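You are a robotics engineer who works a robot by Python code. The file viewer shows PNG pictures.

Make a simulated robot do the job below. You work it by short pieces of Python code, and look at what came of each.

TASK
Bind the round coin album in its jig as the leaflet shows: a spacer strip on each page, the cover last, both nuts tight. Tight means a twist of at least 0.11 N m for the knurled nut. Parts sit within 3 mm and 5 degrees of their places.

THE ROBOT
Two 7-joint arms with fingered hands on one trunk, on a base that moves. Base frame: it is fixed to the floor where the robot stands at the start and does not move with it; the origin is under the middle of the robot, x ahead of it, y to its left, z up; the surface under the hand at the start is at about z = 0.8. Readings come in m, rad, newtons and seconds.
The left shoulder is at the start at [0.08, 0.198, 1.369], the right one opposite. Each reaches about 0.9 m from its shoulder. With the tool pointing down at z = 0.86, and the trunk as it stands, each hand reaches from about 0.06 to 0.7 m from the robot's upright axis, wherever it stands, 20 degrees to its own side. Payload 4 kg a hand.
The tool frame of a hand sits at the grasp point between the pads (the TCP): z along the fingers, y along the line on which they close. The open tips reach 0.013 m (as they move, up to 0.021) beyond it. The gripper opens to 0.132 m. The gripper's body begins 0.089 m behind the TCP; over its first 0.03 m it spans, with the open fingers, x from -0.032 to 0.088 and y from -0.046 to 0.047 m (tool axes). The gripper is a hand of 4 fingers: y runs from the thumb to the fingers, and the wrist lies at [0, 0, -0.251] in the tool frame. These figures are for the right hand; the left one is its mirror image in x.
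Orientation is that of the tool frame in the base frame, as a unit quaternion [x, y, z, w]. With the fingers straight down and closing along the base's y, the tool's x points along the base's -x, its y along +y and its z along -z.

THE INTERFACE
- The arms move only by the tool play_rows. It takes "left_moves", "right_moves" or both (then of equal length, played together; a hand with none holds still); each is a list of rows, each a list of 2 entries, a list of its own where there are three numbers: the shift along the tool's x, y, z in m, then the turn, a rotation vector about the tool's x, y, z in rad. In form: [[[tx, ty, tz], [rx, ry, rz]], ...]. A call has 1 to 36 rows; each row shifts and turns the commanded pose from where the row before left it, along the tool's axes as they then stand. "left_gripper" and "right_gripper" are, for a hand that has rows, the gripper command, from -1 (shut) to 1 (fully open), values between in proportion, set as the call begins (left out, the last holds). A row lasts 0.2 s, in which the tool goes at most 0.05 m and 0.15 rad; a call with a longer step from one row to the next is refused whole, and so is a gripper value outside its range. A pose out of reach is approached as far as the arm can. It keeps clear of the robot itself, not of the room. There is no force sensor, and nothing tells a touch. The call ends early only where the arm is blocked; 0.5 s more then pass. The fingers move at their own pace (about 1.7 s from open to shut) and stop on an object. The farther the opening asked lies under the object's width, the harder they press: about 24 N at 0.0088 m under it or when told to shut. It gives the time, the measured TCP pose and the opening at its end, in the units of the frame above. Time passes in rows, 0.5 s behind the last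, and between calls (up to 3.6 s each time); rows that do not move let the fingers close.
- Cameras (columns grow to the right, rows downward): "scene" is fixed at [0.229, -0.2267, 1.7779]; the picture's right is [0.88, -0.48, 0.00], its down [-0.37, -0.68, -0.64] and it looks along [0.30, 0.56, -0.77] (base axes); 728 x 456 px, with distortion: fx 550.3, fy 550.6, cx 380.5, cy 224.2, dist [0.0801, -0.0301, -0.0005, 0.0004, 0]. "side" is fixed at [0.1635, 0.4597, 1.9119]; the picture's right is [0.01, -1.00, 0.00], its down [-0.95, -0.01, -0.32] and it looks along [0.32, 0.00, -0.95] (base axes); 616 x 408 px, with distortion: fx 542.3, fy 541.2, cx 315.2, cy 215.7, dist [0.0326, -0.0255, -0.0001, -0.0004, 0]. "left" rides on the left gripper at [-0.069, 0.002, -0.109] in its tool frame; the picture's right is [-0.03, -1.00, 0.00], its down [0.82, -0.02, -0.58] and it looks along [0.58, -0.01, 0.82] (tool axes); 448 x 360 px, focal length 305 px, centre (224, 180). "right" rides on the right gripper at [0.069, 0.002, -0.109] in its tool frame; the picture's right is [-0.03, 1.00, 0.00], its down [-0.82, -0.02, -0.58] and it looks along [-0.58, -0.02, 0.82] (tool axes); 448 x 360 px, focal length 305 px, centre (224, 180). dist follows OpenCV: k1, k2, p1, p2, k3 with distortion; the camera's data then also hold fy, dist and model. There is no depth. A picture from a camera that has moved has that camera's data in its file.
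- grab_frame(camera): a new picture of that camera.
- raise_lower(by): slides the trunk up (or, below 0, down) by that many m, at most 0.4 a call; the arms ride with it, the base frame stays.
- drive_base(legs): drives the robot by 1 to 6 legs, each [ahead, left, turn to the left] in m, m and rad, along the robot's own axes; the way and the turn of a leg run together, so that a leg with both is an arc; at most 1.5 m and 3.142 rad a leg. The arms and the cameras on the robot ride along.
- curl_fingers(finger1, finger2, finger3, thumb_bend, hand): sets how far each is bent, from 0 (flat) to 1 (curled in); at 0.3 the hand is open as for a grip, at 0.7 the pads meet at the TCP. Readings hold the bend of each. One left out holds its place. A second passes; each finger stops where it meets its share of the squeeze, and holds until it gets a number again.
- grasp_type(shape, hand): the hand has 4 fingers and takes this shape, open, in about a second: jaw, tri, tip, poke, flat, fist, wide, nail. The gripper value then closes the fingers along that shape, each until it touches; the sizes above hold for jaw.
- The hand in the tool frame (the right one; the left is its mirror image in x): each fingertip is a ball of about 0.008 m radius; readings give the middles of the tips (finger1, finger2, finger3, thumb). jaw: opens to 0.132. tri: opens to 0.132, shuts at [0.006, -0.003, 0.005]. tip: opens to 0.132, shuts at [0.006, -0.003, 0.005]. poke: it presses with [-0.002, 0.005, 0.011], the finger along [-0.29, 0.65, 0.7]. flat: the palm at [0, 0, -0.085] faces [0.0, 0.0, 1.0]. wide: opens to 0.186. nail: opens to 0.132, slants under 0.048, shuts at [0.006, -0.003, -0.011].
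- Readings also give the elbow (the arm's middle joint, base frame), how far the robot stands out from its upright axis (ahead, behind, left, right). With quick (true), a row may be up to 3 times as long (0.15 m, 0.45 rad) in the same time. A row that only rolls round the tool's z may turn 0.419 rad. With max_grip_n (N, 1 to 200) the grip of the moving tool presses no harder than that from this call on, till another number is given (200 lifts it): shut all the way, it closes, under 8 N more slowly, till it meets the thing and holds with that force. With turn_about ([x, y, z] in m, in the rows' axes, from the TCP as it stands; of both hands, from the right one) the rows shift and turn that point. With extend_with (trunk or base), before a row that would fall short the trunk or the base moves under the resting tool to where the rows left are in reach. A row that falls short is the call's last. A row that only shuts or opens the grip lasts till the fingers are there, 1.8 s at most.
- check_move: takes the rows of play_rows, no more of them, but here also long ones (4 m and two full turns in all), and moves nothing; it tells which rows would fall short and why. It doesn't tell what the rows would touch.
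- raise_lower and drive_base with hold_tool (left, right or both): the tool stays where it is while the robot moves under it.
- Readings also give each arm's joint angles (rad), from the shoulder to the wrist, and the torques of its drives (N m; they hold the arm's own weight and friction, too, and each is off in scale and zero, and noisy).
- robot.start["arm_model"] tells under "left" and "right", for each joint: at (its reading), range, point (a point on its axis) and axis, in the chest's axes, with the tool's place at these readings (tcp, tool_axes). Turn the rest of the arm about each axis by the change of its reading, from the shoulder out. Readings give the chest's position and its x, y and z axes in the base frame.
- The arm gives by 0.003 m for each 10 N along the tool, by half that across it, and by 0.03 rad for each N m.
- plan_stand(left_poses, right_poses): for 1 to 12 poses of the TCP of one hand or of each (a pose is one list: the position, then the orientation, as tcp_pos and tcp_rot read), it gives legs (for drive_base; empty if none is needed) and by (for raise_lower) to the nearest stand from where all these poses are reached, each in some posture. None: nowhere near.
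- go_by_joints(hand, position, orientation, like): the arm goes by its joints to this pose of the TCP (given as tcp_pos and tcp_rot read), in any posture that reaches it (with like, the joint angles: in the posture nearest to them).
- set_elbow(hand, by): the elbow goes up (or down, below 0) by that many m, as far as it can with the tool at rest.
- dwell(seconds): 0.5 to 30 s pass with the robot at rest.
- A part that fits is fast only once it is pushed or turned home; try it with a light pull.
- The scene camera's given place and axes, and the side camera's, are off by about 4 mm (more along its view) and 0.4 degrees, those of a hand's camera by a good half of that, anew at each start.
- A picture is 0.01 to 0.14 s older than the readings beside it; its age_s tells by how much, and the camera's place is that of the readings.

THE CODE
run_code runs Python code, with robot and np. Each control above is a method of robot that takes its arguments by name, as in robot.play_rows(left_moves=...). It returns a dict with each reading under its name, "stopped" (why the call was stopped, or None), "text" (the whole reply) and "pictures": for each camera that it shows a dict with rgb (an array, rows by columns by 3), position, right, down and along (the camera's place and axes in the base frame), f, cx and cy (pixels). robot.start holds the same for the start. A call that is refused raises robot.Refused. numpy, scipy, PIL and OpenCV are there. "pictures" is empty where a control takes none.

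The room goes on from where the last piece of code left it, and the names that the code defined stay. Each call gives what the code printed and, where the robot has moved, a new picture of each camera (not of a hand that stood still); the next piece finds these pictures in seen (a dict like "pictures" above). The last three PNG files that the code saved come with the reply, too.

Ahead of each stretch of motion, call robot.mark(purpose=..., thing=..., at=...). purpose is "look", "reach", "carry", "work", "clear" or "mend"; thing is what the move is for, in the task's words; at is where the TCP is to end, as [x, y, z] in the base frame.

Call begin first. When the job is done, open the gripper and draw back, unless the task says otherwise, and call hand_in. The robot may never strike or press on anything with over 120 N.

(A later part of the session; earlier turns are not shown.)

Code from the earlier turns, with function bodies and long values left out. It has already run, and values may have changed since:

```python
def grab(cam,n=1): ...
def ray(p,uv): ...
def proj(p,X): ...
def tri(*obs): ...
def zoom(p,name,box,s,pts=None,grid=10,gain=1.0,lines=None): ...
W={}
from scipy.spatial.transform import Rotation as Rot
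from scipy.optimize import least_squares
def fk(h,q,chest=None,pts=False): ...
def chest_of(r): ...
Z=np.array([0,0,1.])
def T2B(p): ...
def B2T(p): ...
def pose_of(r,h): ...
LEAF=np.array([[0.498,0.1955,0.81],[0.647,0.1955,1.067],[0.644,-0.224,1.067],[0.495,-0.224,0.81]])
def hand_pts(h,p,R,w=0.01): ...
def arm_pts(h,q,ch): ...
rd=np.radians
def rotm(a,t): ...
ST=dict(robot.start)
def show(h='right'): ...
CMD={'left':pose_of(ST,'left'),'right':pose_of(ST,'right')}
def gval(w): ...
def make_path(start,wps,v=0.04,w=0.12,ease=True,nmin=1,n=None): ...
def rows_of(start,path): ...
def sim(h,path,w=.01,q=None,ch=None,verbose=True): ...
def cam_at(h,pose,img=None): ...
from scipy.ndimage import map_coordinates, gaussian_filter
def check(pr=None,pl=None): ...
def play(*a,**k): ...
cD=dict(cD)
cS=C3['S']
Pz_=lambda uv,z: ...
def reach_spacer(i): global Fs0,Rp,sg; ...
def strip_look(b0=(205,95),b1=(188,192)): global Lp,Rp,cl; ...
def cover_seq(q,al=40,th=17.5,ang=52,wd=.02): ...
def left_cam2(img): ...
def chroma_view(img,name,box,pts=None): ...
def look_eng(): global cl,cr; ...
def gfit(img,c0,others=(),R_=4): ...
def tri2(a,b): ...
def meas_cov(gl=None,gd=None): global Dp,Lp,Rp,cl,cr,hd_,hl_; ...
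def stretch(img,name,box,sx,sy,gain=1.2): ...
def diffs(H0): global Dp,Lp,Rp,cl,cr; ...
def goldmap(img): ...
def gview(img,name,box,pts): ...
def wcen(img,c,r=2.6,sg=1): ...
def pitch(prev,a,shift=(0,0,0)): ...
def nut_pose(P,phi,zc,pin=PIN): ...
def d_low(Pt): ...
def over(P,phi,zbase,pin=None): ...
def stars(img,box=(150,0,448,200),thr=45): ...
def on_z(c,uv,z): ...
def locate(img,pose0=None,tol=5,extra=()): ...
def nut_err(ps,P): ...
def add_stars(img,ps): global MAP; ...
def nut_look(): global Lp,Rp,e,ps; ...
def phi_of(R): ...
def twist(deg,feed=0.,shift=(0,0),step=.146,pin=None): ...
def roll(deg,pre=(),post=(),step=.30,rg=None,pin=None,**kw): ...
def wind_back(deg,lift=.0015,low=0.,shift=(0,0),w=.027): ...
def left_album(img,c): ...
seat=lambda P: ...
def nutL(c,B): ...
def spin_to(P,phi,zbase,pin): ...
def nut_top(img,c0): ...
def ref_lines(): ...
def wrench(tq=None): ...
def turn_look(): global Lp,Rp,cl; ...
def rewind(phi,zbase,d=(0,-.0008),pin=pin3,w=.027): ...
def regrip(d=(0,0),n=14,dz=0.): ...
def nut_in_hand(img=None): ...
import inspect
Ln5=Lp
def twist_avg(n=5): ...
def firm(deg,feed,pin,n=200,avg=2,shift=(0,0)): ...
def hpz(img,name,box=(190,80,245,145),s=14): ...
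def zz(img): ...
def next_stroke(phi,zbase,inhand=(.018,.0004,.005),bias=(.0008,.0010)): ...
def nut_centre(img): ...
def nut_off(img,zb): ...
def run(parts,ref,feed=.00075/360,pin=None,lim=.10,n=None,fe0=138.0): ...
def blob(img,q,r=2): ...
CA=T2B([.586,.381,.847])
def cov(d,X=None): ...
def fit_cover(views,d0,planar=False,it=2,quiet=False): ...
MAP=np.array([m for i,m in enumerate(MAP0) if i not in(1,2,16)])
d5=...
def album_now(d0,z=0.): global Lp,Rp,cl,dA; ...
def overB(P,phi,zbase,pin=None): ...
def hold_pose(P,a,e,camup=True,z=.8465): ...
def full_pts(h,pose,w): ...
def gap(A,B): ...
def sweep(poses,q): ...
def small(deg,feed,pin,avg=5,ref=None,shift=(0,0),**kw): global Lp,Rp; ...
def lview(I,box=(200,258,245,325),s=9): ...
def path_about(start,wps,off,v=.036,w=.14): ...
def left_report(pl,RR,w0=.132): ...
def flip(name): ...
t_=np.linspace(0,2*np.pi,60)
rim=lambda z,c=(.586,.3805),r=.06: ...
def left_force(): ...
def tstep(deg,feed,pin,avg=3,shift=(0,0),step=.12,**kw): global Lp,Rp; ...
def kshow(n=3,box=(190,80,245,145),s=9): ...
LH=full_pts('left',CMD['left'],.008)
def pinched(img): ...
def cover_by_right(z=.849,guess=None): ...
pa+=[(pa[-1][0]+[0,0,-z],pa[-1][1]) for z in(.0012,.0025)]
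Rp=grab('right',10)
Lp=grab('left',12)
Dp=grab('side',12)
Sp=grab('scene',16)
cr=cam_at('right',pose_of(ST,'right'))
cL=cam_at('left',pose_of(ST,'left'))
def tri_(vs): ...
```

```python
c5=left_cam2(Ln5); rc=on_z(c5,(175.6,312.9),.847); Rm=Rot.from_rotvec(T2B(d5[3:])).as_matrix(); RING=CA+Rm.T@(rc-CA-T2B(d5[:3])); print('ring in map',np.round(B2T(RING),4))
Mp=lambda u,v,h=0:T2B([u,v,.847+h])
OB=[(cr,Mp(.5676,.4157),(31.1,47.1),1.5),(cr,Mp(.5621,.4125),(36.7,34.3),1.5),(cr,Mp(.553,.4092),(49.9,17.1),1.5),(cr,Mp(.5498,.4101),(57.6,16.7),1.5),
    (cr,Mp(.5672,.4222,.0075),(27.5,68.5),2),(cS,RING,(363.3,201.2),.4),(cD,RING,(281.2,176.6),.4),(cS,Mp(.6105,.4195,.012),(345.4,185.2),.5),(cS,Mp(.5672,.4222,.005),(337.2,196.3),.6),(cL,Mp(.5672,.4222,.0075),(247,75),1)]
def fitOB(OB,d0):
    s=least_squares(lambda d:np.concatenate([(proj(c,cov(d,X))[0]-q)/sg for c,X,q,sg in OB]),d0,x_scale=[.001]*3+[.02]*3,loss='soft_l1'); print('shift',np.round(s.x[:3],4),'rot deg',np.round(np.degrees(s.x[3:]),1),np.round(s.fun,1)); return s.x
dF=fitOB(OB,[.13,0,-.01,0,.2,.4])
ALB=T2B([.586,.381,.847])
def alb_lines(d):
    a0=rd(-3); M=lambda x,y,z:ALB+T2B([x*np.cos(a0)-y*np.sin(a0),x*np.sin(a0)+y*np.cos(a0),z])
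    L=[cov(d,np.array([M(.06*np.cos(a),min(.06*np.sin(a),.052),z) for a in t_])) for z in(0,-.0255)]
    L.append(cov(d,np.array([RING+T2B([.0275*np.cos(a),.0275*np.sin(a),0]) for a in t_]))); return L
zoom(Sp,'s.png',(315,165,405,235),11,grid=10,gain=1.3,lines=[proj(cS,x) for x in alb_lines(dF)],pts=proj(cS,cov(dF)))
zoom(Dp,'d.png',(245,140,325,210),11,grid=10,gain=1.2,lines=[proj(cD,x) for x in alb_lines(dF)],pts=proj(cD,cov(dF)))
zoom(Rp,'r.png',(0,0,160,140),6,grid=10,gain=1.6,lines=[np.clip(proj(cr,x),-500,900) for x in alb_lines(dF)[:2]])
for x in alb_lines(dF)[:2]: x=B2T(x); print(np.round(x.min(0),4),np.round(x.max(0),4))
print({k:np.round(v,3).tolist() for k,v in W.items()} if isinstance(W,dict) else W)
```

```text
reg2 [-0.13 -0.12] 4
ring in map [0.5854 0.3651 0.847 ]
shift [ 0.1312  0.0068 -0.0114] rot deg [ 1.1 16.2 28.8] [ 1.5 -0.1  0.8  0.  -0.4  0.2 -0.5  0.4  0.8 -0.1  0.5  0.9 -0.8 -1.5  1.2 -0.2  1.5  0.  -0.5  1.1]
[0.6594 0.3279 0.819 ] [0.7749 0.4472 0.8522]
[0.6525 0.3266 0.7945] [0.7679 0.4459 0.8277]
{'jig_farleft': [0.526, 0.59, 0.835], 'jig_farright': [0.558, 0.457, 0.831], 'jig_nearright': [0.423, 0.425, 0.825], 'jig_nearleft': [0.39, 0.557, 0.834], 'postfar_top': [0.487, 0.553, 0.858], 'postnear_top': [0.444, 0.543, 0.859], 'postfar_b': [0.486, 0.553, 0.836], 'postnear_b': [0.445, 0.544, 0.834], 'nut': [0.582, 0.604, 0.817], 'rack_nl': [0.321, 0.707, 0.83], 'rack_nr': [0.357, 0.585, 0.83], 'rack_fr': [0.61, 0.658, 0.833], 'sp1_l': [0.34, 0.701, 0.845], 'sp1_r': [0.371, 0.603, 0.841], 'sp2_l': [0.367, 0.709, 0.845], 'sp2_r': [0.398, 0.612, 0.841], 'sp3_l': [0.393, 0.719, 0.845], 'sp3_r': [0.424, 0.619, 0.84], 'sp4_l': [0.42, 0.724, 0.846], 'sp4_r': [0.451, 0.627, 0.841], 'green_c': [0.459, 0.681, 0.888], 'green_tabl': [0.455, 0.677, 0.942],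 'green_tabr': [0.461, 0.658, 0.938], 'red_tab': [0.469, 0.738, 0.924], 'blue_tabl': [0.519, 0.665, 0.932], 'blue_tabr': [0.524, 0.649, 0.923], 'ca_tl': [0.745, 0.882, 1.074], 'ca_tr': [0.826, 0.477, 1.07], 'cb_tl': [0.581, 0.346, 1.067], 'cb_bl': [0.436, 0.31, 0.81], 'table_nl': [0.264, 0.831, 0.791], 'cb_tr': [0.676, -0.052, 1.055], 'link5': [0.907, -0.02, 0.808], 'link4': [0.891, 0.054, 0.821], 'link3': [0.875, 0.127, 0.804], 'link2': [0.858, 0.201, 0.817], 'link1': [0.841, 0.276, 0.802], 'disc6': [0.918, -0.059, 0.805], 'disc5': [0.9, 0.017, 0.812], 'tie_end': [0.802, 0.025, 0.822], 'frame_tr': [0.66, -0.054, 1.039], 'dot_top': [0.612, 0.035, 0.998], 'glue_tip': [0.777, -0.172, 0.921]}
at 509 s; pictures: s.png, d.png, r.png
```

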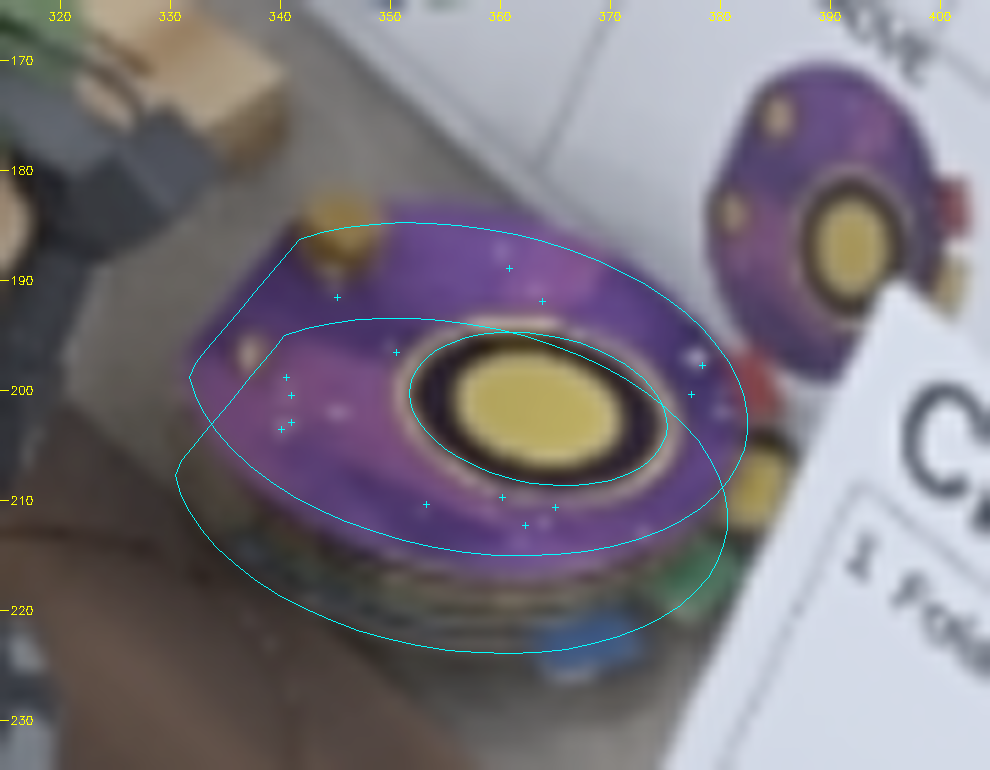

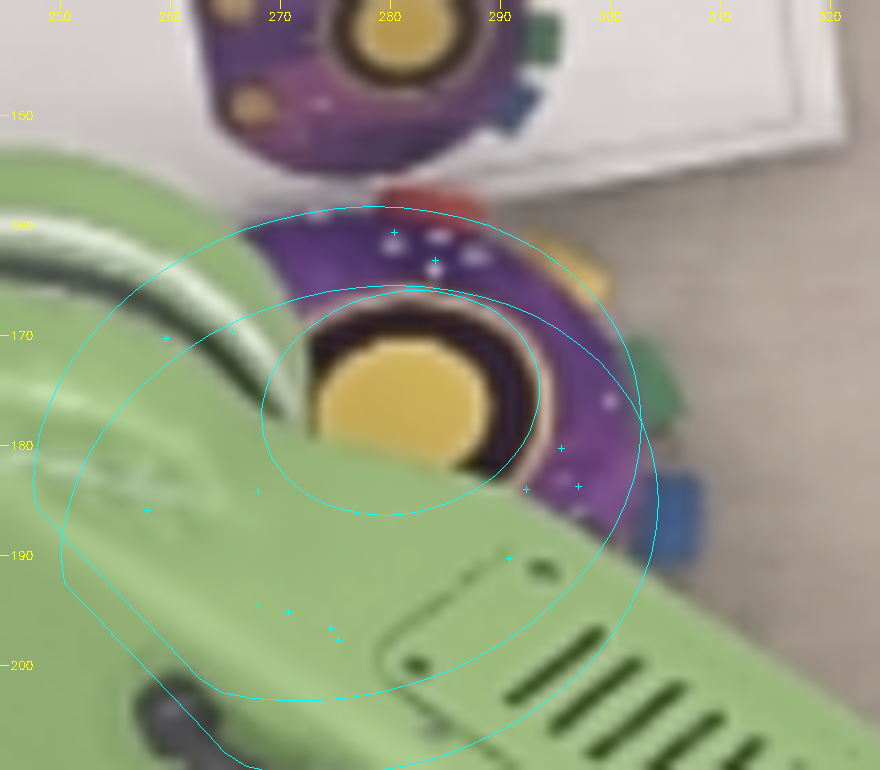

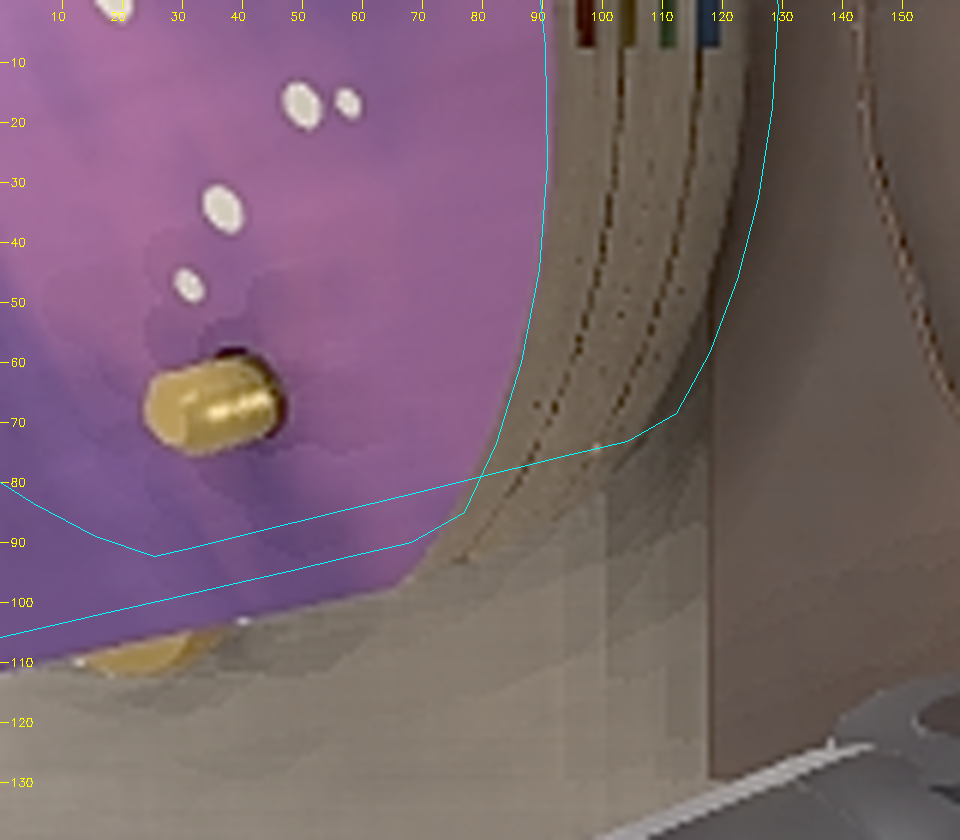

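```python
a0=rd(-3); ALB=T2B([.586,.381,.847])
LM=lambda x,y,z:ALB+T2B([x*np.cos(a0)-y*np.sin(a0),x*np.sin(a0)+y*np.cos(a0),z])
# outline of the cover in map coordinates, from the right picture taken when it was held (t=448 and t=497 pictures are gone; use posts)
print('post mid in map',(np.array([.6105,.4195])+[.5672,.4222])/2)
ALB=T2B([.5888-.0405*np.sin(rd(3.5)),.42085-.0405,.847]); a0=rd(-3.5); print(B2T(ALB))
tt=np.linspace(0,2*np.pi,240); SPY=.0545
OUT=lambda z:np.array([LM(.06*np.cos(a),min(.06*np.sin(a),SPY),z) for a in tt])
def seg_d(P,q):
    A=P[:-1];B=P[1:];d=B-A;t=np.clip(((q-A)*d).sum(1)/((d*d).sum(1)+1e-12),0,1); return np.linalg.norm(A+t[:,None]*d-q,axis=1).min()
EDG=[(cr,0,[(92,10),(90.5,40),(84,66),(74,86),(50,101),(10,109.5)],1.5),(cr,-.0255,[(124,5),(121,35),(113,60)],2.5),
     (cS,0,[(352,182.5),(365,185),(340,188),(335,194),(334,204),(345,213.5),(360,217),(372,215),(381.5,205)],.5),(cD,0,[(270,159.7),(280,158.7),(292,163.5),(300,173),(302.3,183)],.5)]
OB2=OB+[(cS,Mp(.619,.3388),(377.8,197),.5),(cD,Mp(.619,.3388),(280.2,161.7),.5),(cD,Mp(.6074,.3377),(284,164),.7)]
O0,O1=OUT(0),OUT(-.0255)
def rF(d):
    r=[(proj(c,cov(d,X))[0]-q)/sg for c,X,q,sg in OB2]
    for c,z,qs,sg in EDG:
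        P=proj(c,cov(d,O0 if z==0 else O1)); r.append(np.array([seg_d(P,np.array(q)) for q in qs])/sg)
    B=B2T(cov(d,O1)); r.append([(B[:,2].min()-.80)/.0007]); return np.concatenate(r)
s=least_squares(rF,dF,x_scale=[.001]*3+[.02]*3,loss='soft_l1'); dF=s.x; print(np.round(dF[:3],4),np.round(np.degrees(dF[3:]),1)); print(np.round(s.fun,1))
RA_=Rot.from_rotvec(T2B(dF[3:])).as_matrix()@np.array([T2B([np.cos(a0),np.sin(a0),0]),T2B([-np.sin(a0),np.cos(a0),0]),Z]).T; CAL=cov(dF,ALB)[0]
print('centre top',np.round(B2T(CAL),4),'axes',np.round(B2T(RA_.T),3)); B=B2T(cov(dF,O1)); print('nearest bottom',np.round(B[B[:,0].argmin()],4),'lowest',np.round(B[B[:,2].argmin()],4))
for nm,qS,qD in[('blue',(367.5,223),(305.5,187)),('green',(377.5,217),(303.3,174.5)),('yellow',(383.5,208),(296.5,164)),('red',(383,199),(283.5,158))]:
    X,e=tri_([(cS,qS),(cD,qD)]); l=RA_.T@(X-CAL); print(nm,np.round(l*1e3,1),'angle',round(np.degrees(np.arctan2(l[1],l[0]))))
print('leaflet foot',np.round(B2T(on_z(cD,(321.2,152.2),.803)),4),np.round(B2T(on_z(cD,(290,157.6),.803)),4),np.round(B2T(on_z(cS,(350,171),.803)),4),'top',np.round(B2T(W['ca_tr']),3),np.round(B2T(W['ca_tl']),3))
print('rack corner',np.round(B2T(on_z(cS,(340.5,172),.83)),4))
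zoom(Sp,'s.png',(315,165,405,235),11,grid=10,gain=1.3,lines=[proj(cS,cov(dF,x)) for x in(O0,O1)],pts=proj(cS,cov(dF)))
zoom(Dp,'d.png',(245,140,325,210),11,grid=10,gain=1.2,lines=[proj(cD,cov(dF,x)) for x in(O0,)],pts=proj(cD,cov(dF)))
```

```text
post mid in map [0.5889 0.4209]
[0.5863 0.3804 0.847 ]
[ 0.1313  0.0073 -0.0114] [ 5.2 12.8 28.8]
[ 1.   0.5  1.   0.3  0.8  0.3  0.8  0.4  0.3 -0.3  0.1  1.2 -1.3 -1.   1.4 -2.4  1.6 -0.2 -1.   2.3  0.8  0.8 -0.6 -2.2 -0.4 -0.9  0.2  0.4  0.4
  0.2  0.3  0.3  1.6  1.2  0.8  0.7  0.1  2.8  2.2  0.5  1.4  0.7  0.5  1.8  2.5  1.4  3.   3.4  0.4 -5. ]
centre top [0.7179 0.3879 0.8354] axes [[ 0.88   0.432 -0.198]
 [-0.414  0.901  0.128]
 [ 0.234 -0.031  0.972]]
nearest bottom [0.6536 0.3879 0.8246] lowest [0.7697 0.3809 0.7965]
blue [-45.6 -46.7 -16.9] angle -134
green [-20.5 -60.7 -10.3] angle -109
yellow [  6.4 -63.3  -1.4] angle -84
red [ 37.3 -50.9  -1.4] angle -54
leaflet foot [0.7729 0.2721 0.803 ] [0.7763 0.3432 0.803 ] [0.7863 0.4956 0.803 ] top [0.917 0.263 1.07 ] [0.936 0.676 1.074]
rack corner [0.7498 0.4873 0.83  ]
at 509 s; pictures: s.png, d.png
```

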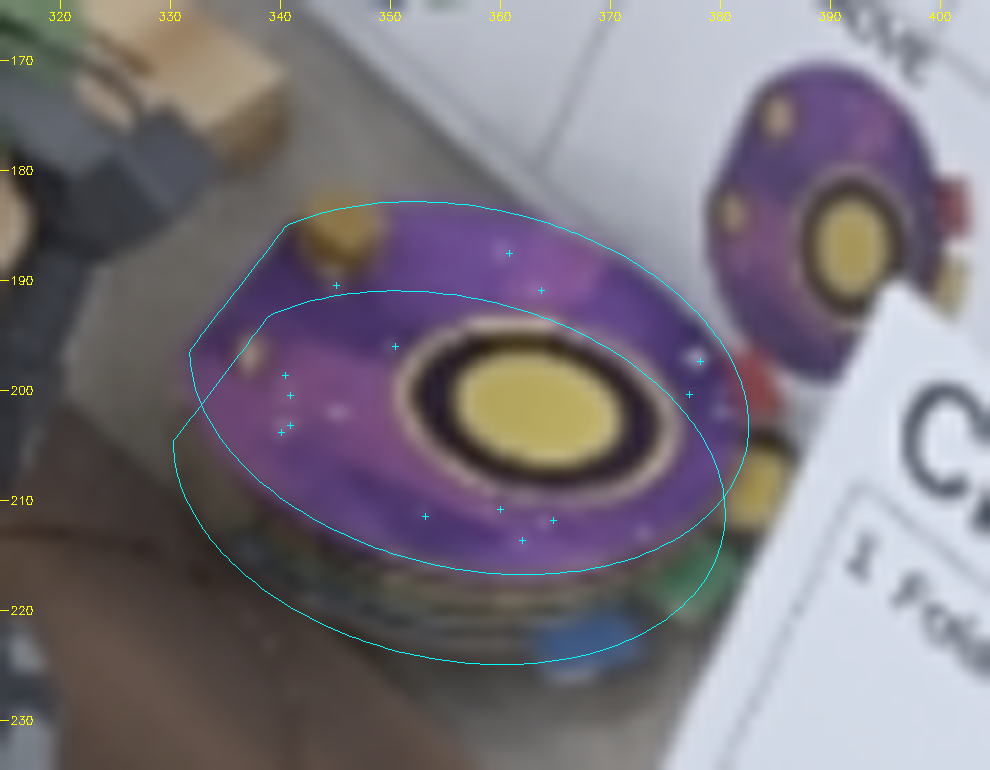

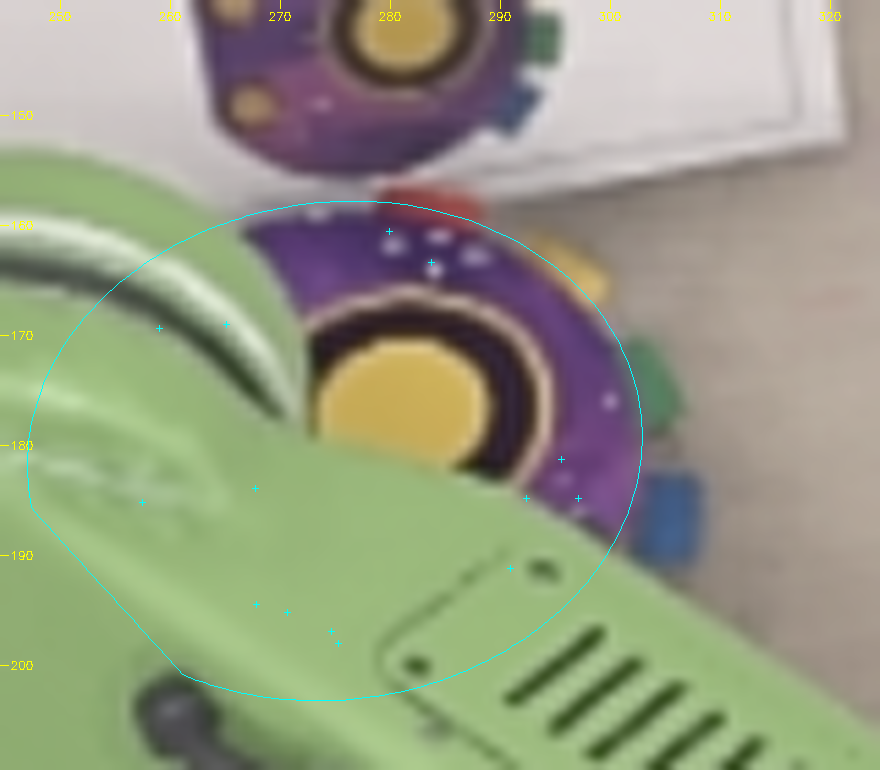

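```python
nA=T2B([np.sin(rd(12.5)),-.02,np.cos(rd(12.5))]); nA/=np.linalg.norm(nA); CAL=T2B([.7172,.3876,.8368])
def alb_frame(n,yaw):
    x=T2B([np.cos(rd(yaw)),np.sin(rd(yaw)),0]); x=x-Z*(x@n)/n[2]; x/=np.linalg.norm(x); return np.array([x,np.cross(n,x),n]).T
RAL=alb_frame(nA,26)
def rim_grasp(C,RA,th=46,depth=.0065,back=0.):
    "closing line at local angle th, camera toward th+90"
    x=RA@np.array([np.cos(rd(th+90)),np.sin(rd(th+90)),0]); z=-RA[:,2]; R=np.array([x,np.cross(z,x),z]).T
    return C+z*(depth-.005-back),R
G=rim_grasp(CAL,RAL); print(np.round(B2T(G[0]),4),np.round(B2T(G[1].T),2),phi_of(G[1]))
def park_pose(P,a,e):
    d=T2B([np.cos(rd(a)),np.sin(rd(a)),0]); zt=-np.cos(rd(e))*d-np.sin(rd(e))*Z; n=-np.sin(rd(e))*d+np.cos(rd(e))*Z
    return T2B(P),np.array([n,np.cross(zt,n),zt]).T
PARK=park_pose((.435,.455,.888),150,25)
ch0=chest_of(ST); q0=np.array(ST['right_joint angles']); ql=np.array(ST['left_joint angles'])
pa=make_path(CMD['right'],[(CMD['right'][0]+[0,0,.04],CMD['right'][1]),rim_grasp(CAL,RAL,back=.045),G],v=.03,w=.14)
pl=path_about(CMD['left'],[PARK],[0,0,-.09])
for dz in(0,-.05,-.1,-.15,-.2):
    ch=(ch0[0]+[0,0,dz],ch0[1]); Q,c_,er=sim('right',pa,.132,ch=ch,verbose=False); Ql,_,el=sim('left',pl,.05,ch=ch,verbose=False)
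    print(dz,'right err %.4f leaf %.3f'%(er,c_),np.round(Q[-1],2),'elbow',np.round(B2T(fk('right',Q[-1],ch,True)[2][3]),2),'left err %.4f'%el,np.round(Ql[-1],2),np.round(B2T(fk('left',Ql[-1],ch,True)[2][3]),2))
print(robot.check_move(right_moves=rows_of(CMD['right'],pa))['text'][:700])
```

```text
[0.7169 0.3876 0.8353] [[-0.92  0.32  0.21]
 [ 0.31  0.95 -0.05]
 [-0.22  0.02 -0.98]] -18.925903706184613
0 right err 0.0308 leaf 0.083 [-0.12  1.05 -0.15  0.43  0.66 -1.81 -0.26] elbow [0.49 0.24 1.2 ] left err 0.0978 [-0.61 -1.13  0.85  1.51  2.84  0.08  1.72] [-0.07  0.53  1.12]
-0.05 right err 0.0092 leaf 0.084 [-0.12  1.32 -0.29  0.22  0.63 -1.72 -0.29] elbow [0.51 0.25 1.21] left err 0.1003 [-0.65 -1.13  0.72  1.83  2.84  0.32  1.61] [-0.09  0.54  1.07]
-0.1 right err 0.0002 leaf 0.067 [-0.12  1.09  0.19  0.12  0.74 -1.94 -0.16] elbow [0.51 0.25 1.17] left err 0.1011 [-0.66 -1.13  0.67  2.06  2.84  0.56  1.48] [-0.1   0.54  1.02]
-0.15 right err 0.0001 leaf 0.058 [-0.12  0.98  0.44  0.11  0.85 -2.13 -0.04] elbow [0.5  0.25 1.13] left err 0.0969 [-0.55 -0.66  0.19  2.54  2.84  1.23  1.06] [-0.05  0.51  0.91]
-0.2 right err 0.0001 leaf 0.052 [-0.12  0.97  0.56  0.11  0.97 -2.31  0.08] elbow [0.5  0.25 1.09] left err 0.0838 [-0.2  -0.34  0.36  2.55  2.84  2.12  0.49] [0.07 0.48 0.83]
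right hand would fall short: row 14, 15, 16, 17, 18 (row 14: the arm is stretched; short by 0.004 m and 0.052 rad; the last pose is in reach with the trunk moved by -0.1 m; with extend_with the robot looks for a place from which the rows are in reach)
right fingertips at the last pose, as now bent (base frame): [[0.583, 0.555, 0.84], [0.618, 0.553, 0.83], [0.618, 0.545, 0.831], [0.583, 0.547, 0.839]]
at 509 s; pictures: scene, side
```

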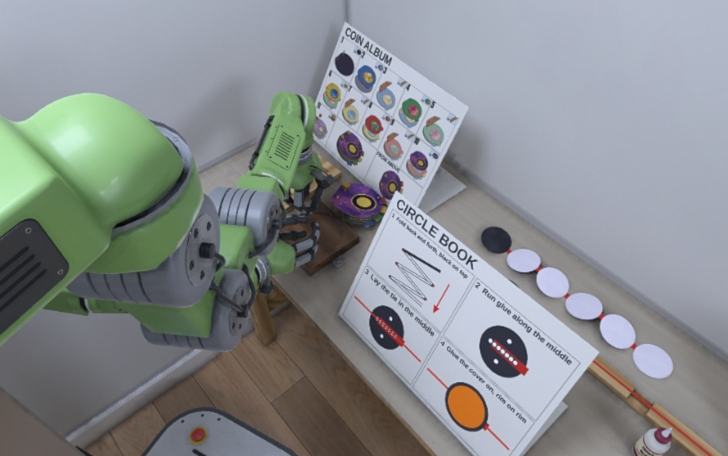

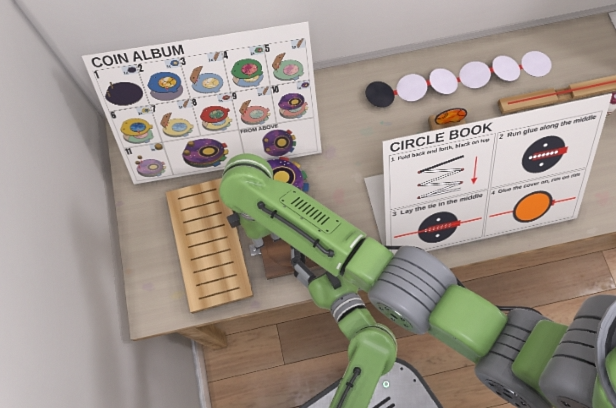

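```python
def rim_grasp(C,RA,th=46,depth=.0075,back=0.,lean=0.):
    "closing line at local angle th, camera toward th+90; lean tips the wrist toward the camera side"
    x=RA@np.array([np.cos(rd(th+90)),np.sin(rd(th+90)),0]); z=-RA[:,2]; R=np.array([x,np.cross(z,x),z]).T
    R=R@Rot.from_rotvec([0,-rd(lean),0]).as_matrix(); c=C-RA[:,2]*depth
    return c-R[:,2]*(.005+back),R
for lean in(6,9,12):
    G=rim_grasp(CAL,RAL,lean=lean); pa=make_path(CMD['right'],[(CMD['right'][0]+[0,0,.035],CMD['right'][1]),rim_grasp(CAL,RAL,back=.045,lean=lean),G],v=.03,w=.14)
    print(lean,np.round(B2T(G[1][:,2]),3)); sim('right',pa,.132); print(robot.check_move(right_moves=rows_of(CMD['right'],pa))['text'].split('\n')[0][:300])
LOLD=(np.array([0.2242,0.6433,0.9578]),Rot.from_quat([0.985,-0.175,-0.002,0.0]).as_matrix())
pl=path_about(CMD['left'],[(CMD['left'][0]-.028*CMD['left'][1][:,2]+[0,0,.014],CMD['left'][1]),LOLD],[0,0,-.09])
RH=full_pts('right',CMD['right'],.01); RA2=arm_pts('right',np.array(ST['right_joint angles']),chest_of(ST)); left_report(pl,(np.r_[RH[0],RA2[0]],np.r_[RH[1],RA2[1]]),w0=.008)
```

```text
6 [-0.119 -0.013 -0.993]
right rows 19 ik err 0.0115 leaflet clr 0.104 q end [-0.15  1.21 -0.26  0.25  0.5  -1.55 -0.32] qmin [-0.36  0.18 -0.26  0.06  0.5  -1.95 -2.03] qmax [-0.15  1.21  1.05  0.38  0.63 -1.55 -0.26]
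right hand would fall short: row 19 (row 19: the arm is stretched; short by 0.018 m and 0.0 rad; the last pose is in reach with the trunk moved by -0.05 m; with extend_with the robot looks for a place from which the rows are in reach)
9 [-0.069 -0.03  -0.997]
right rows 19 ik err 0.0009 leaflet clr 0.103 q end [-0.17  1.13 -0.21  0.33  0.47 -1.58 -0.28] qmin [-0.36  0.18 -0.21  0.05  0.47 -1.95 -2.03] qmax [-0.17  1.13  1.05  0.38  0.63 -1.58 -0.24]
every row is in reach
12 [-0.019 -0.046 -0.999]
right rows 19 ik err 0.0002 leaflet clr 0.109 q end [-0.18  0.91  0.2   0.15  0.42 -1.55 -0.26] qmin [-0.36  0.17  0.2   0.05  0.42 -1.95 -2.03] qmax [-0.18  0.91  1.06  0.38  0.63 -1.55 -0.21]
every row is in reach
left rows 13 ik err 0.0002 leaflet clr 0.106 q end [-0.04 -0.95  1.63  1.19  2.24  2.39 -0.23] qmin [-1.09 -1.04  0.46  1.19  1.58  1.16 -0.23] qmax [-0.04 -0.38  1.63  1.85  2.5   2.39  2.71]
u v z | right low stack trunk
[[0.536 0.353 0.902 0.033 0.029 0.029 0.17 ]
 [0.515 0.351 0.916 0.051 0.042 0.043 0.153]
 [0.497 0.352 0.922 0.052 0.052 0.055 0.145]
 [0.477 0.356 0.927 0.044 0.068 0.071 0.143]
 [0.459 0.363 0.933 0.042 0.086 0.088 0.145]
 [0.44  0.374 0.938 0.048 0.106 0.106 0.154]
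 [0.423 0.39  0.943 0.051 0.119 0.119 0.169]
 [0.408 0.41  0.947 0.06  0.13  0.132 0.19 ]
 [0.394 0.435 0.951 0.074 0.133 0.145 0.217]
 [0.384 0.466 0.954 0.094 0.132 0.161 0.251]
 [0.376 0.503 0.956 0.12  0.135 0.179 0.291]
 [0.373 0.546 0.958 0.151 0.136 0.201 0.337]
 [0.373 0.57  0.958 0.164 0.135 0.214 0.363]]
at 509 s; pictures: scene, side
```

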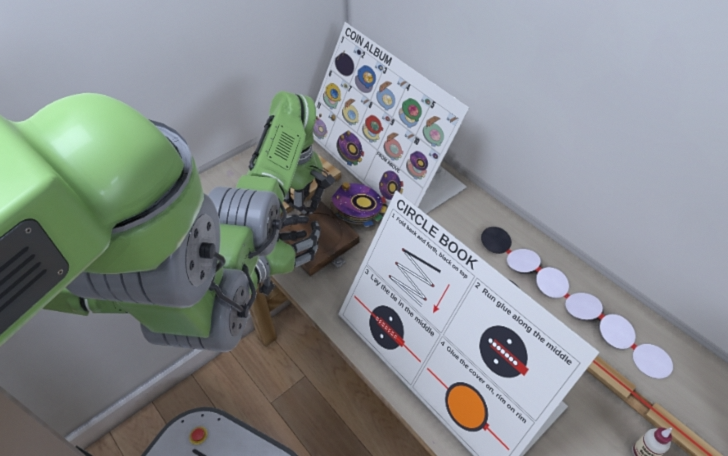

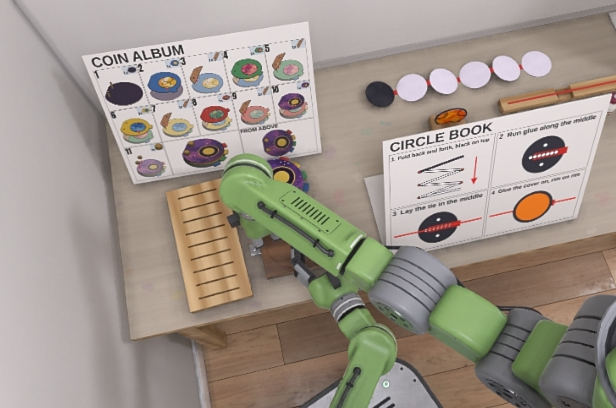

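```python
F0=np.array([.7729,.2721,.803]); nC=np.cross(np.array([.7863,.4956,.803])-F0,np.array([.917,.263,1.07])-F0); nC/=np.linalg.norm(nC); nC*=-np.sign(nC[0])
d_ca=lambda Pt:(Pt-F0)@nC
def open_pts(pose,w):
    a,r=hand_pts('right',*pose,w); b,rb=full_pts('right',pose,0.); return np.r_[a,b[60:]],np.r_[r,rb[60:]]
def d_alb(P,C,RA):
    l=(P-C)@RA; return np.hypot(np.maximum(np.hypot(l[:,0],l[:,1])-.06,0),np.maximum(np.maximum(l[:,2],-.0255-l[:,2]),0))
LEAN=11.5; G=rim_grasp(CAL,RAL,lean=LEAN); HV=rim_grasp(CAL,RAL,back=.05,lean=LEAN)
p,R=CMD['right']; up=(p+T2B([.025,0,.035]),rotm(Z,-rd(12))@R)
pr=make_path(CMD['right'],[up,HV],v=.016,w=.14); print(len(pr),len(pl))
Qr,_,_=sim('right',pr,.132); Ql,_,_=sim('left',pl,.008); ch=chest_of(ST); out=[]
for i in range(max(len(pr),len(pl))):
    a,b=min(i,len(pr)-1),min(i,len(pl)-1); w=min(.132,.0155*(i+2)); H=open_pts(pr[a],w); A=arm_pts('right',Qr[a],ch); Lh=full_pts('left',pl[b],.008); La=arm_pts('left',Ql[b],ch); Ht=B2T(H[0])
    out.append([*B2T(pr[a][0]),gap((np.r_[H[0],A[0]],np.r_[H[1],A[1]]),(np.r_[Lh[0],La[0]],np.r_[Lh[1],La[1]])),(d_ca(Ht)-H[1]).min(),(d_low(Ht)-H[1]).min(),(d_alb(H[0],CAL,RAL)-H[1]).min()])
print('u v z | left leaflet low album'); print(np.round(out,3)); H=open_pts(G,.132); Ht=B2T(H[0]); print('at grasp',(d_ca(Ht)-H[1]).min(),(d_low(Ht)-H[1]).min(),(d_alb(H[0],CAL,RAL)-H[1]).min())
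check(pr,pl)
```

```text
18 13
right rows 18 ik err 0.0002 leaflet clr 0.125 q end [-0.18  0.79  0.53  0.05  0.49 -1.69 -0.21] qmin [-0.35  0.22  0.53  0.05  0.49 -1.91 -2.02] qmax [-0.18  0.79  0.97  0.37  0.61 -1.69 -0.21]
left rows 13 ik err 0.0002 leaflet clr 0.105 q end [-0.04 -0.95  1.63  1.19  2.24  2.39 -0.23] qmin [-1.09 -1.04  0.46  1.19  1.58  1.16 -0.23] qmax [-0.04 -0.38  1.63  1.85  2.5   2.39  2.71]
u v z | left leaflet low album
[[ 0.611  0.436  0.865  0.037  0.144 -0.001  0.023]
 [ 0.62   0.437  0.881  0.056  0.14   0.014  0.023]
 [ 0.629  0.436  0.891  0.071  0.132  0.024  0.03 ]
 [ 0.636  0.435  0.892  0.065  0.119  0.025  0.033]
 [ 0.644  0.433  0.892  0.065  0.104  0.025  0.036]
 [ 0.651  0.431  0.892  0.07   0.091  0.026  0.038]
 [ 0.658  0.429  0.892  0.079  0.079  0.03   0.041]
 [ 0.665  0.426  0.892  0.092  0.072  0.031  0.042]
 [ 0.672  0.424  0.892  0.107  0.069  0.032  0.042]
 [ 0.678  0.421  0.891  0.127  0.068  0.033  0.041]
 [ 0.684  0.418  0.891  0.151  0.068  0.035  0.041]
 [ 0.69   0.415  0.89   0.179  0.068  0.036  0.04 ]
 [ 0.696  0.412  0.89   0.194  0.07   0.035  0.039]
 [ 0.701  0.408  0.889  0.198  0.073  0.034  0.037]
 [ 0.706  0.403  0.888  0.201  0.076  0.033  0.036]
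 [ 0.711  0.398  0.887  0.205  0.069  0.033  0.036]
 [ 0.715  0.393  0.885  0.209  0.056  0.033  0.035]
 [ 0.717  0.39   0.884  0.21   0.05   0.033  0.034]]
at grasp 0.027158479944737593 0.009281664125866805 0.005272872877597945
every row is in reach
at 509 s; pictures: scene, side
```

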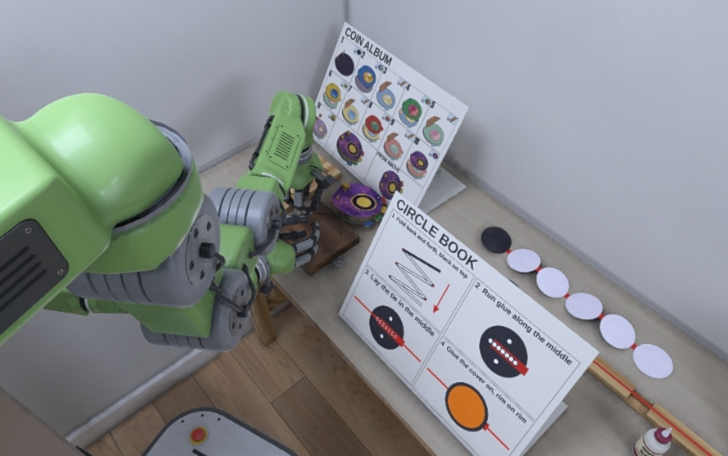

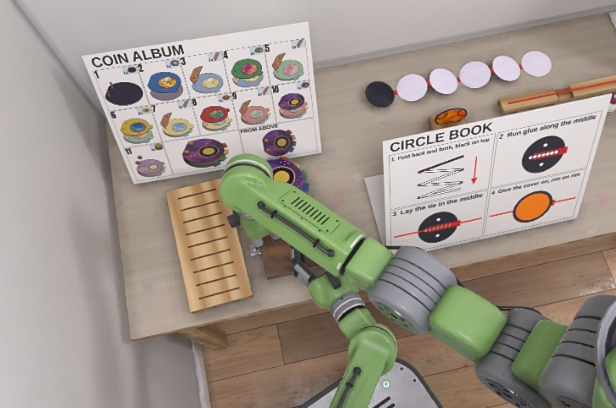

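```python
robot.mark(purpose='mend',thing='coin album, back into its jig',at=pr[-1][0].tolist())
play(right=pr,left=pl,rg=1,lg=gval(.03),max_grip_n=30)
Rp=grab('right',10); Lp=grab('left',12); show(); cr=cam_at('right',pose_of(ST,'right')); print(ST['chest position'],ST['right_fingertips'])
def rimL(C,RA,z): return np.array([C+RA@np.array([.06*np.cos(a),min(.06*np.sin(a),SPY),z]) for a in tt])
zoom(Rp,'r.png',(0,0,448,360),3,grid=20,gain=1.4,lines=[proj(cr,rimL(CAL,RAL,0))]); zoom(Lp,'l.png',(120,220,340,360),5,grid=10,gain=1.7); print(np.round(stars(Rp),1))
```

```text
right n 18 err mm [-0.4 -0.3  3.8] mrad [ 1.  3. -1.] w 0.1314 q [-0.182, 0.709, 0.532, 0.223, 0.553, -1.826, -0.148] t 513.8
left n 18 err mm [ 3.9 -0.6  0.3] mrad [ 1.  2. -2.] w 0.0294 q [-0.059, -0.88, 1.524, 1.285, 2.15, 2.505, -0.3] t 513.8
right t 513.8 tcp [0.7167 0.3899 0.8882] z [-0.031 -0.043 -0.999] x [-0.949  0.315  0.016] w 0.1314 q [-0.182, 0.709, 0.532, 0.223, 0.553, -1.826, -0.148]
[0.0145, 0.2835, 1.3577] [[0.0179, 0.0734, 0.0046], [-0.0182, 0.0748, 0.0051], [-0.0186, -0.0745, 0.0046], [0.0195, -0.0737, 0.004]]
[[199.2  31.7]
 [246.1  33.8]
 [203.5  37.7]
 [223.2  45.4]
 [236.4  48.1]
 [206.6  63.6]
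 [140.8  74.3]
 [283.7  88.3]
 [243.1  97.5]
 [145.  102.2]
 [126.9 103.9]
 [133.9 143.5]
 [280.3 148.7]
 [259.1 151.4]
 [201.2 173.4]
 [215.6 179.9]
 [203.1 182.7]]
at 514 s; pictures: scene, right, left, side, r.png, l.png
```

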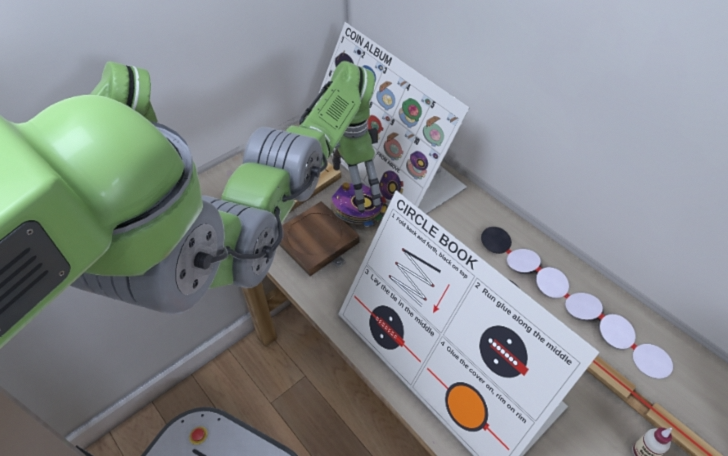

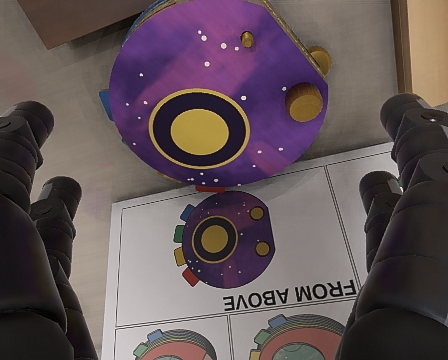

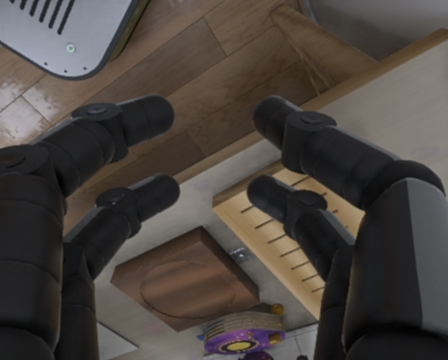

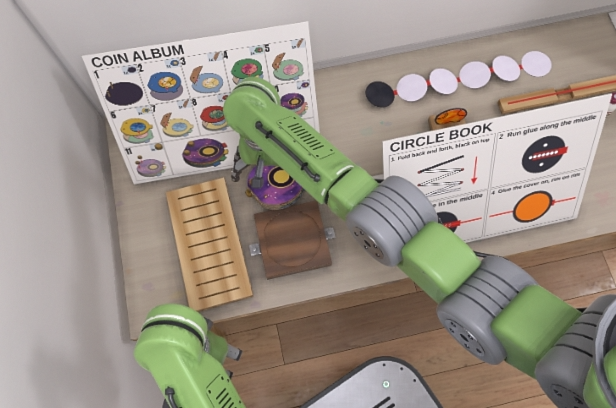

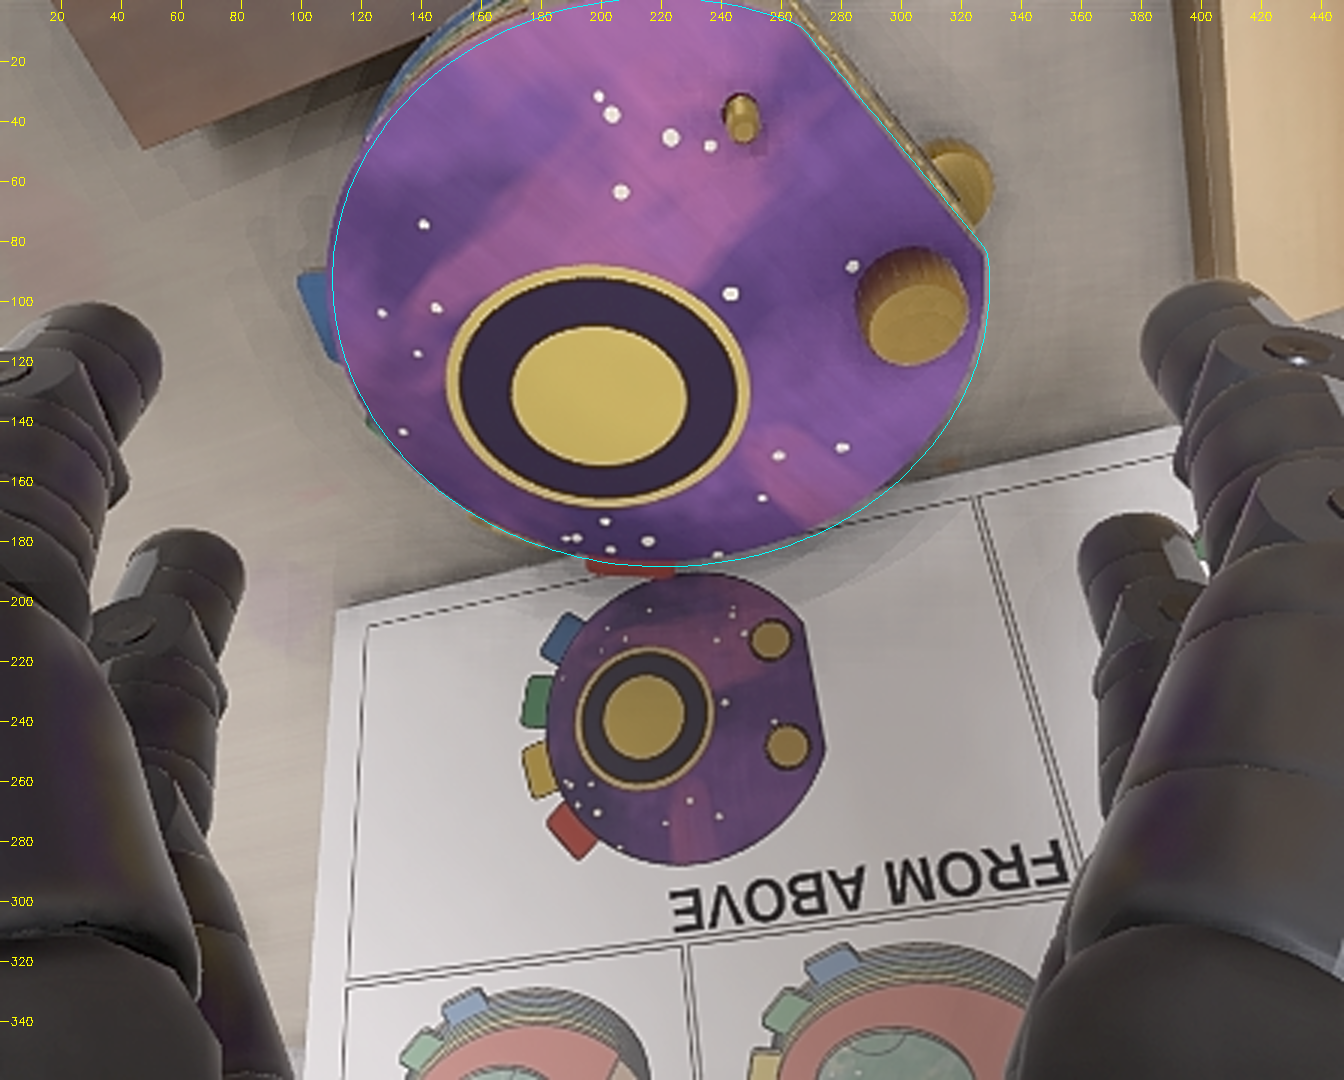

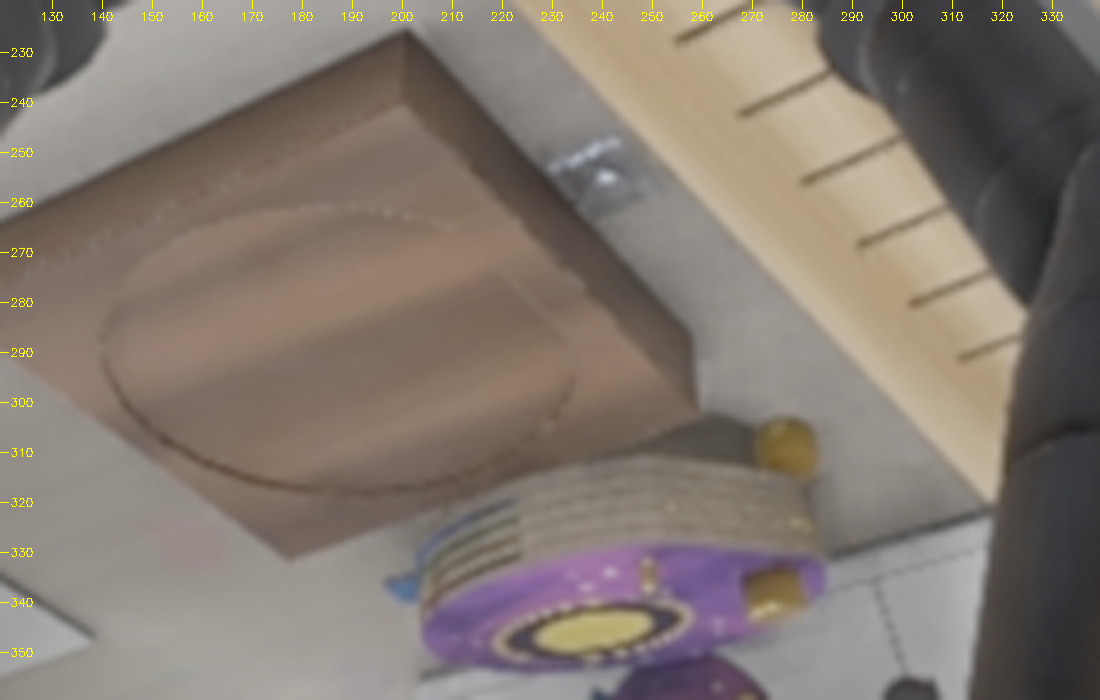

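```python
Rfull=Rp; cfull=cr; Lempty=Lp; S=stars(Rp)
RL0=np.array([T2B([np.cos(a0),np.sin(a0),0]),T2B([-np.sin(a0),np.cos(a0),0]),Z]).T; LOC=(MAP-ALB)@RL0
pr_=proj(cr,CAL+LOC@RAL.T); idx=[(i,np.linalg.norm(S-q,axis=1).argmin()) for i,q in enumerate(pr_) if np.linalg.norm(S-q,axis=1).min()<7]; print(len(idx))
# rim points: where purple ends, along rays from the centre
A=Rp['avg']; chroma=gaussian_filter((A[...,0]+A[...,2])/2-A[...,1],.6); c0=proj(cr,[CAL])[0]; E_=[]
for a in np.radians(np.arange(0,360,6)):
    q=proj(cr,[CAL+RAL@np.array([.06*np.cos(a),min(.06*np.sin(a),SPY),0])])[0]; d=(q-c0)/np.linalg.norm(q-c0)
    if not(6<q[1]<172): continue
    s_=np.arange(-5,5.01,.25); v=map_coordinates(chroma,(q[1]+d[1]*s_,q[0]+d[0]*s_),order=1); g=np.gradient(v); k=g.argmin()
    if g[k]<-1.2: E_.append(q+d*s_[k])
E_=np.array(E_)
def pose_x(x): return CAL+T2B(x[:3]),Rot.from_rotvec(T2B(x[3:6])).as_matrix()@RAL
def onplane(c,q,C,R):
    o,v=ray(c,q); return R.T@(o+v*((C-o)@R[:,2])/(v@R[:,2])-C)
def rr(x):
    C,R=pose_x(x); l=np.array([onplane(cr,q,C,R) for q in E_]); e=np.maximum(np.hypot(l[:,0],l[:,1])-.06,l[:,1]-x[6])
    st=np.array([onplane(cr,S[j],C,R)[:2]-LOC[i,:2]-x[7:9] for i,j in idx]); return np.r_[e/.0003,st.ravel()/.0007,x[3:5]/.03,x[2]/.003]
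s=least_squares(rr,np.r_[np.zeros(6),SPY,0,0],x_scale=[.001]*3+[.02]*3+[.001]*3,loss='soft_l1'); print(np.round(s.x,4),len(E_),np.round(np.sqrt(np.median(s.fun**2)),2))
CAL,RAL=pose_x(s.x); SPY=s.x[6]; print(np.round(B2T(CAL),4),np.round(B2T(RAL.T),3))
LST=np.array([onplane(cr,q,CAL,RAL) for q in S if np.linalg.norm(q-[246.1,33.8])>2]+[onplane(cr,(138.7,117.3),CAL,RAL),onplane(cr,(253.7,165.6),CAL,RAL)]); print(np.round(LST[:,:2]*1e3,1).tolist())
print('near post',np.round(onplane(cr,(247.6,43.8),CAL+RAL[:,2]*.0075,RAL)*1e3,1),'far nut',np.round(onplane(cr,(305.2,107.7),CAL+RAL[:,2]*.012,RAL)*1e3,1))
G=rim_grasp(CAL,RAL,lean=LEAN); H=open_pts(G,.132); print('clear at grasp',(d_ca(B2T(H[0]))-H[1]).min(),(d_low(B2T(H[0]))-H[1]).min(),(d_alb(H[0],CAL,RAL)-H[1]).min())
zoom(Rp,'r.png',(90,0,350,200),5,grid=20,gain=1.4,lines=[proj(cr,rimL(CAL,RAL,0))],pts=E_)
```

```text
13
[-0.0009 -0.0005 -0.0002 -0.0059  0.0157 -0.0038  0.0541 -0.0003 -0.0005] 40 0.26
[0.7163 0.3871 0.8366] [[ 0.882  0.426 -0.203]
 [-0.411  0.905  0.112]
 [ 0.232 -0.015  0.973]]
[[-38.6, 26.7], [-35.3, 26.1], [-26.4, 30.0], [-21.1, 33.5], [-25.9, 18.0], [-45.6, -9.4], [12.0, 36.5], [0.9, 17.8], [-34.9, -21.5], [-41.3, -29.4], [-23.0, -50.8], [44.5, 9.5], [36.7, -1.2], [23.9, -41.6], [35.4, -39.5], [31.1, -47.6], [-31.8, -32.3], [43.8, -11.9]]
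near post [-21.5  40.4   0. ] far nut [21.7 40.6  0. ]
clear at grasp 0.027255520248667786 0.00811016111558923 0.005272872877597992
at 514 s; pictures: r.png
```

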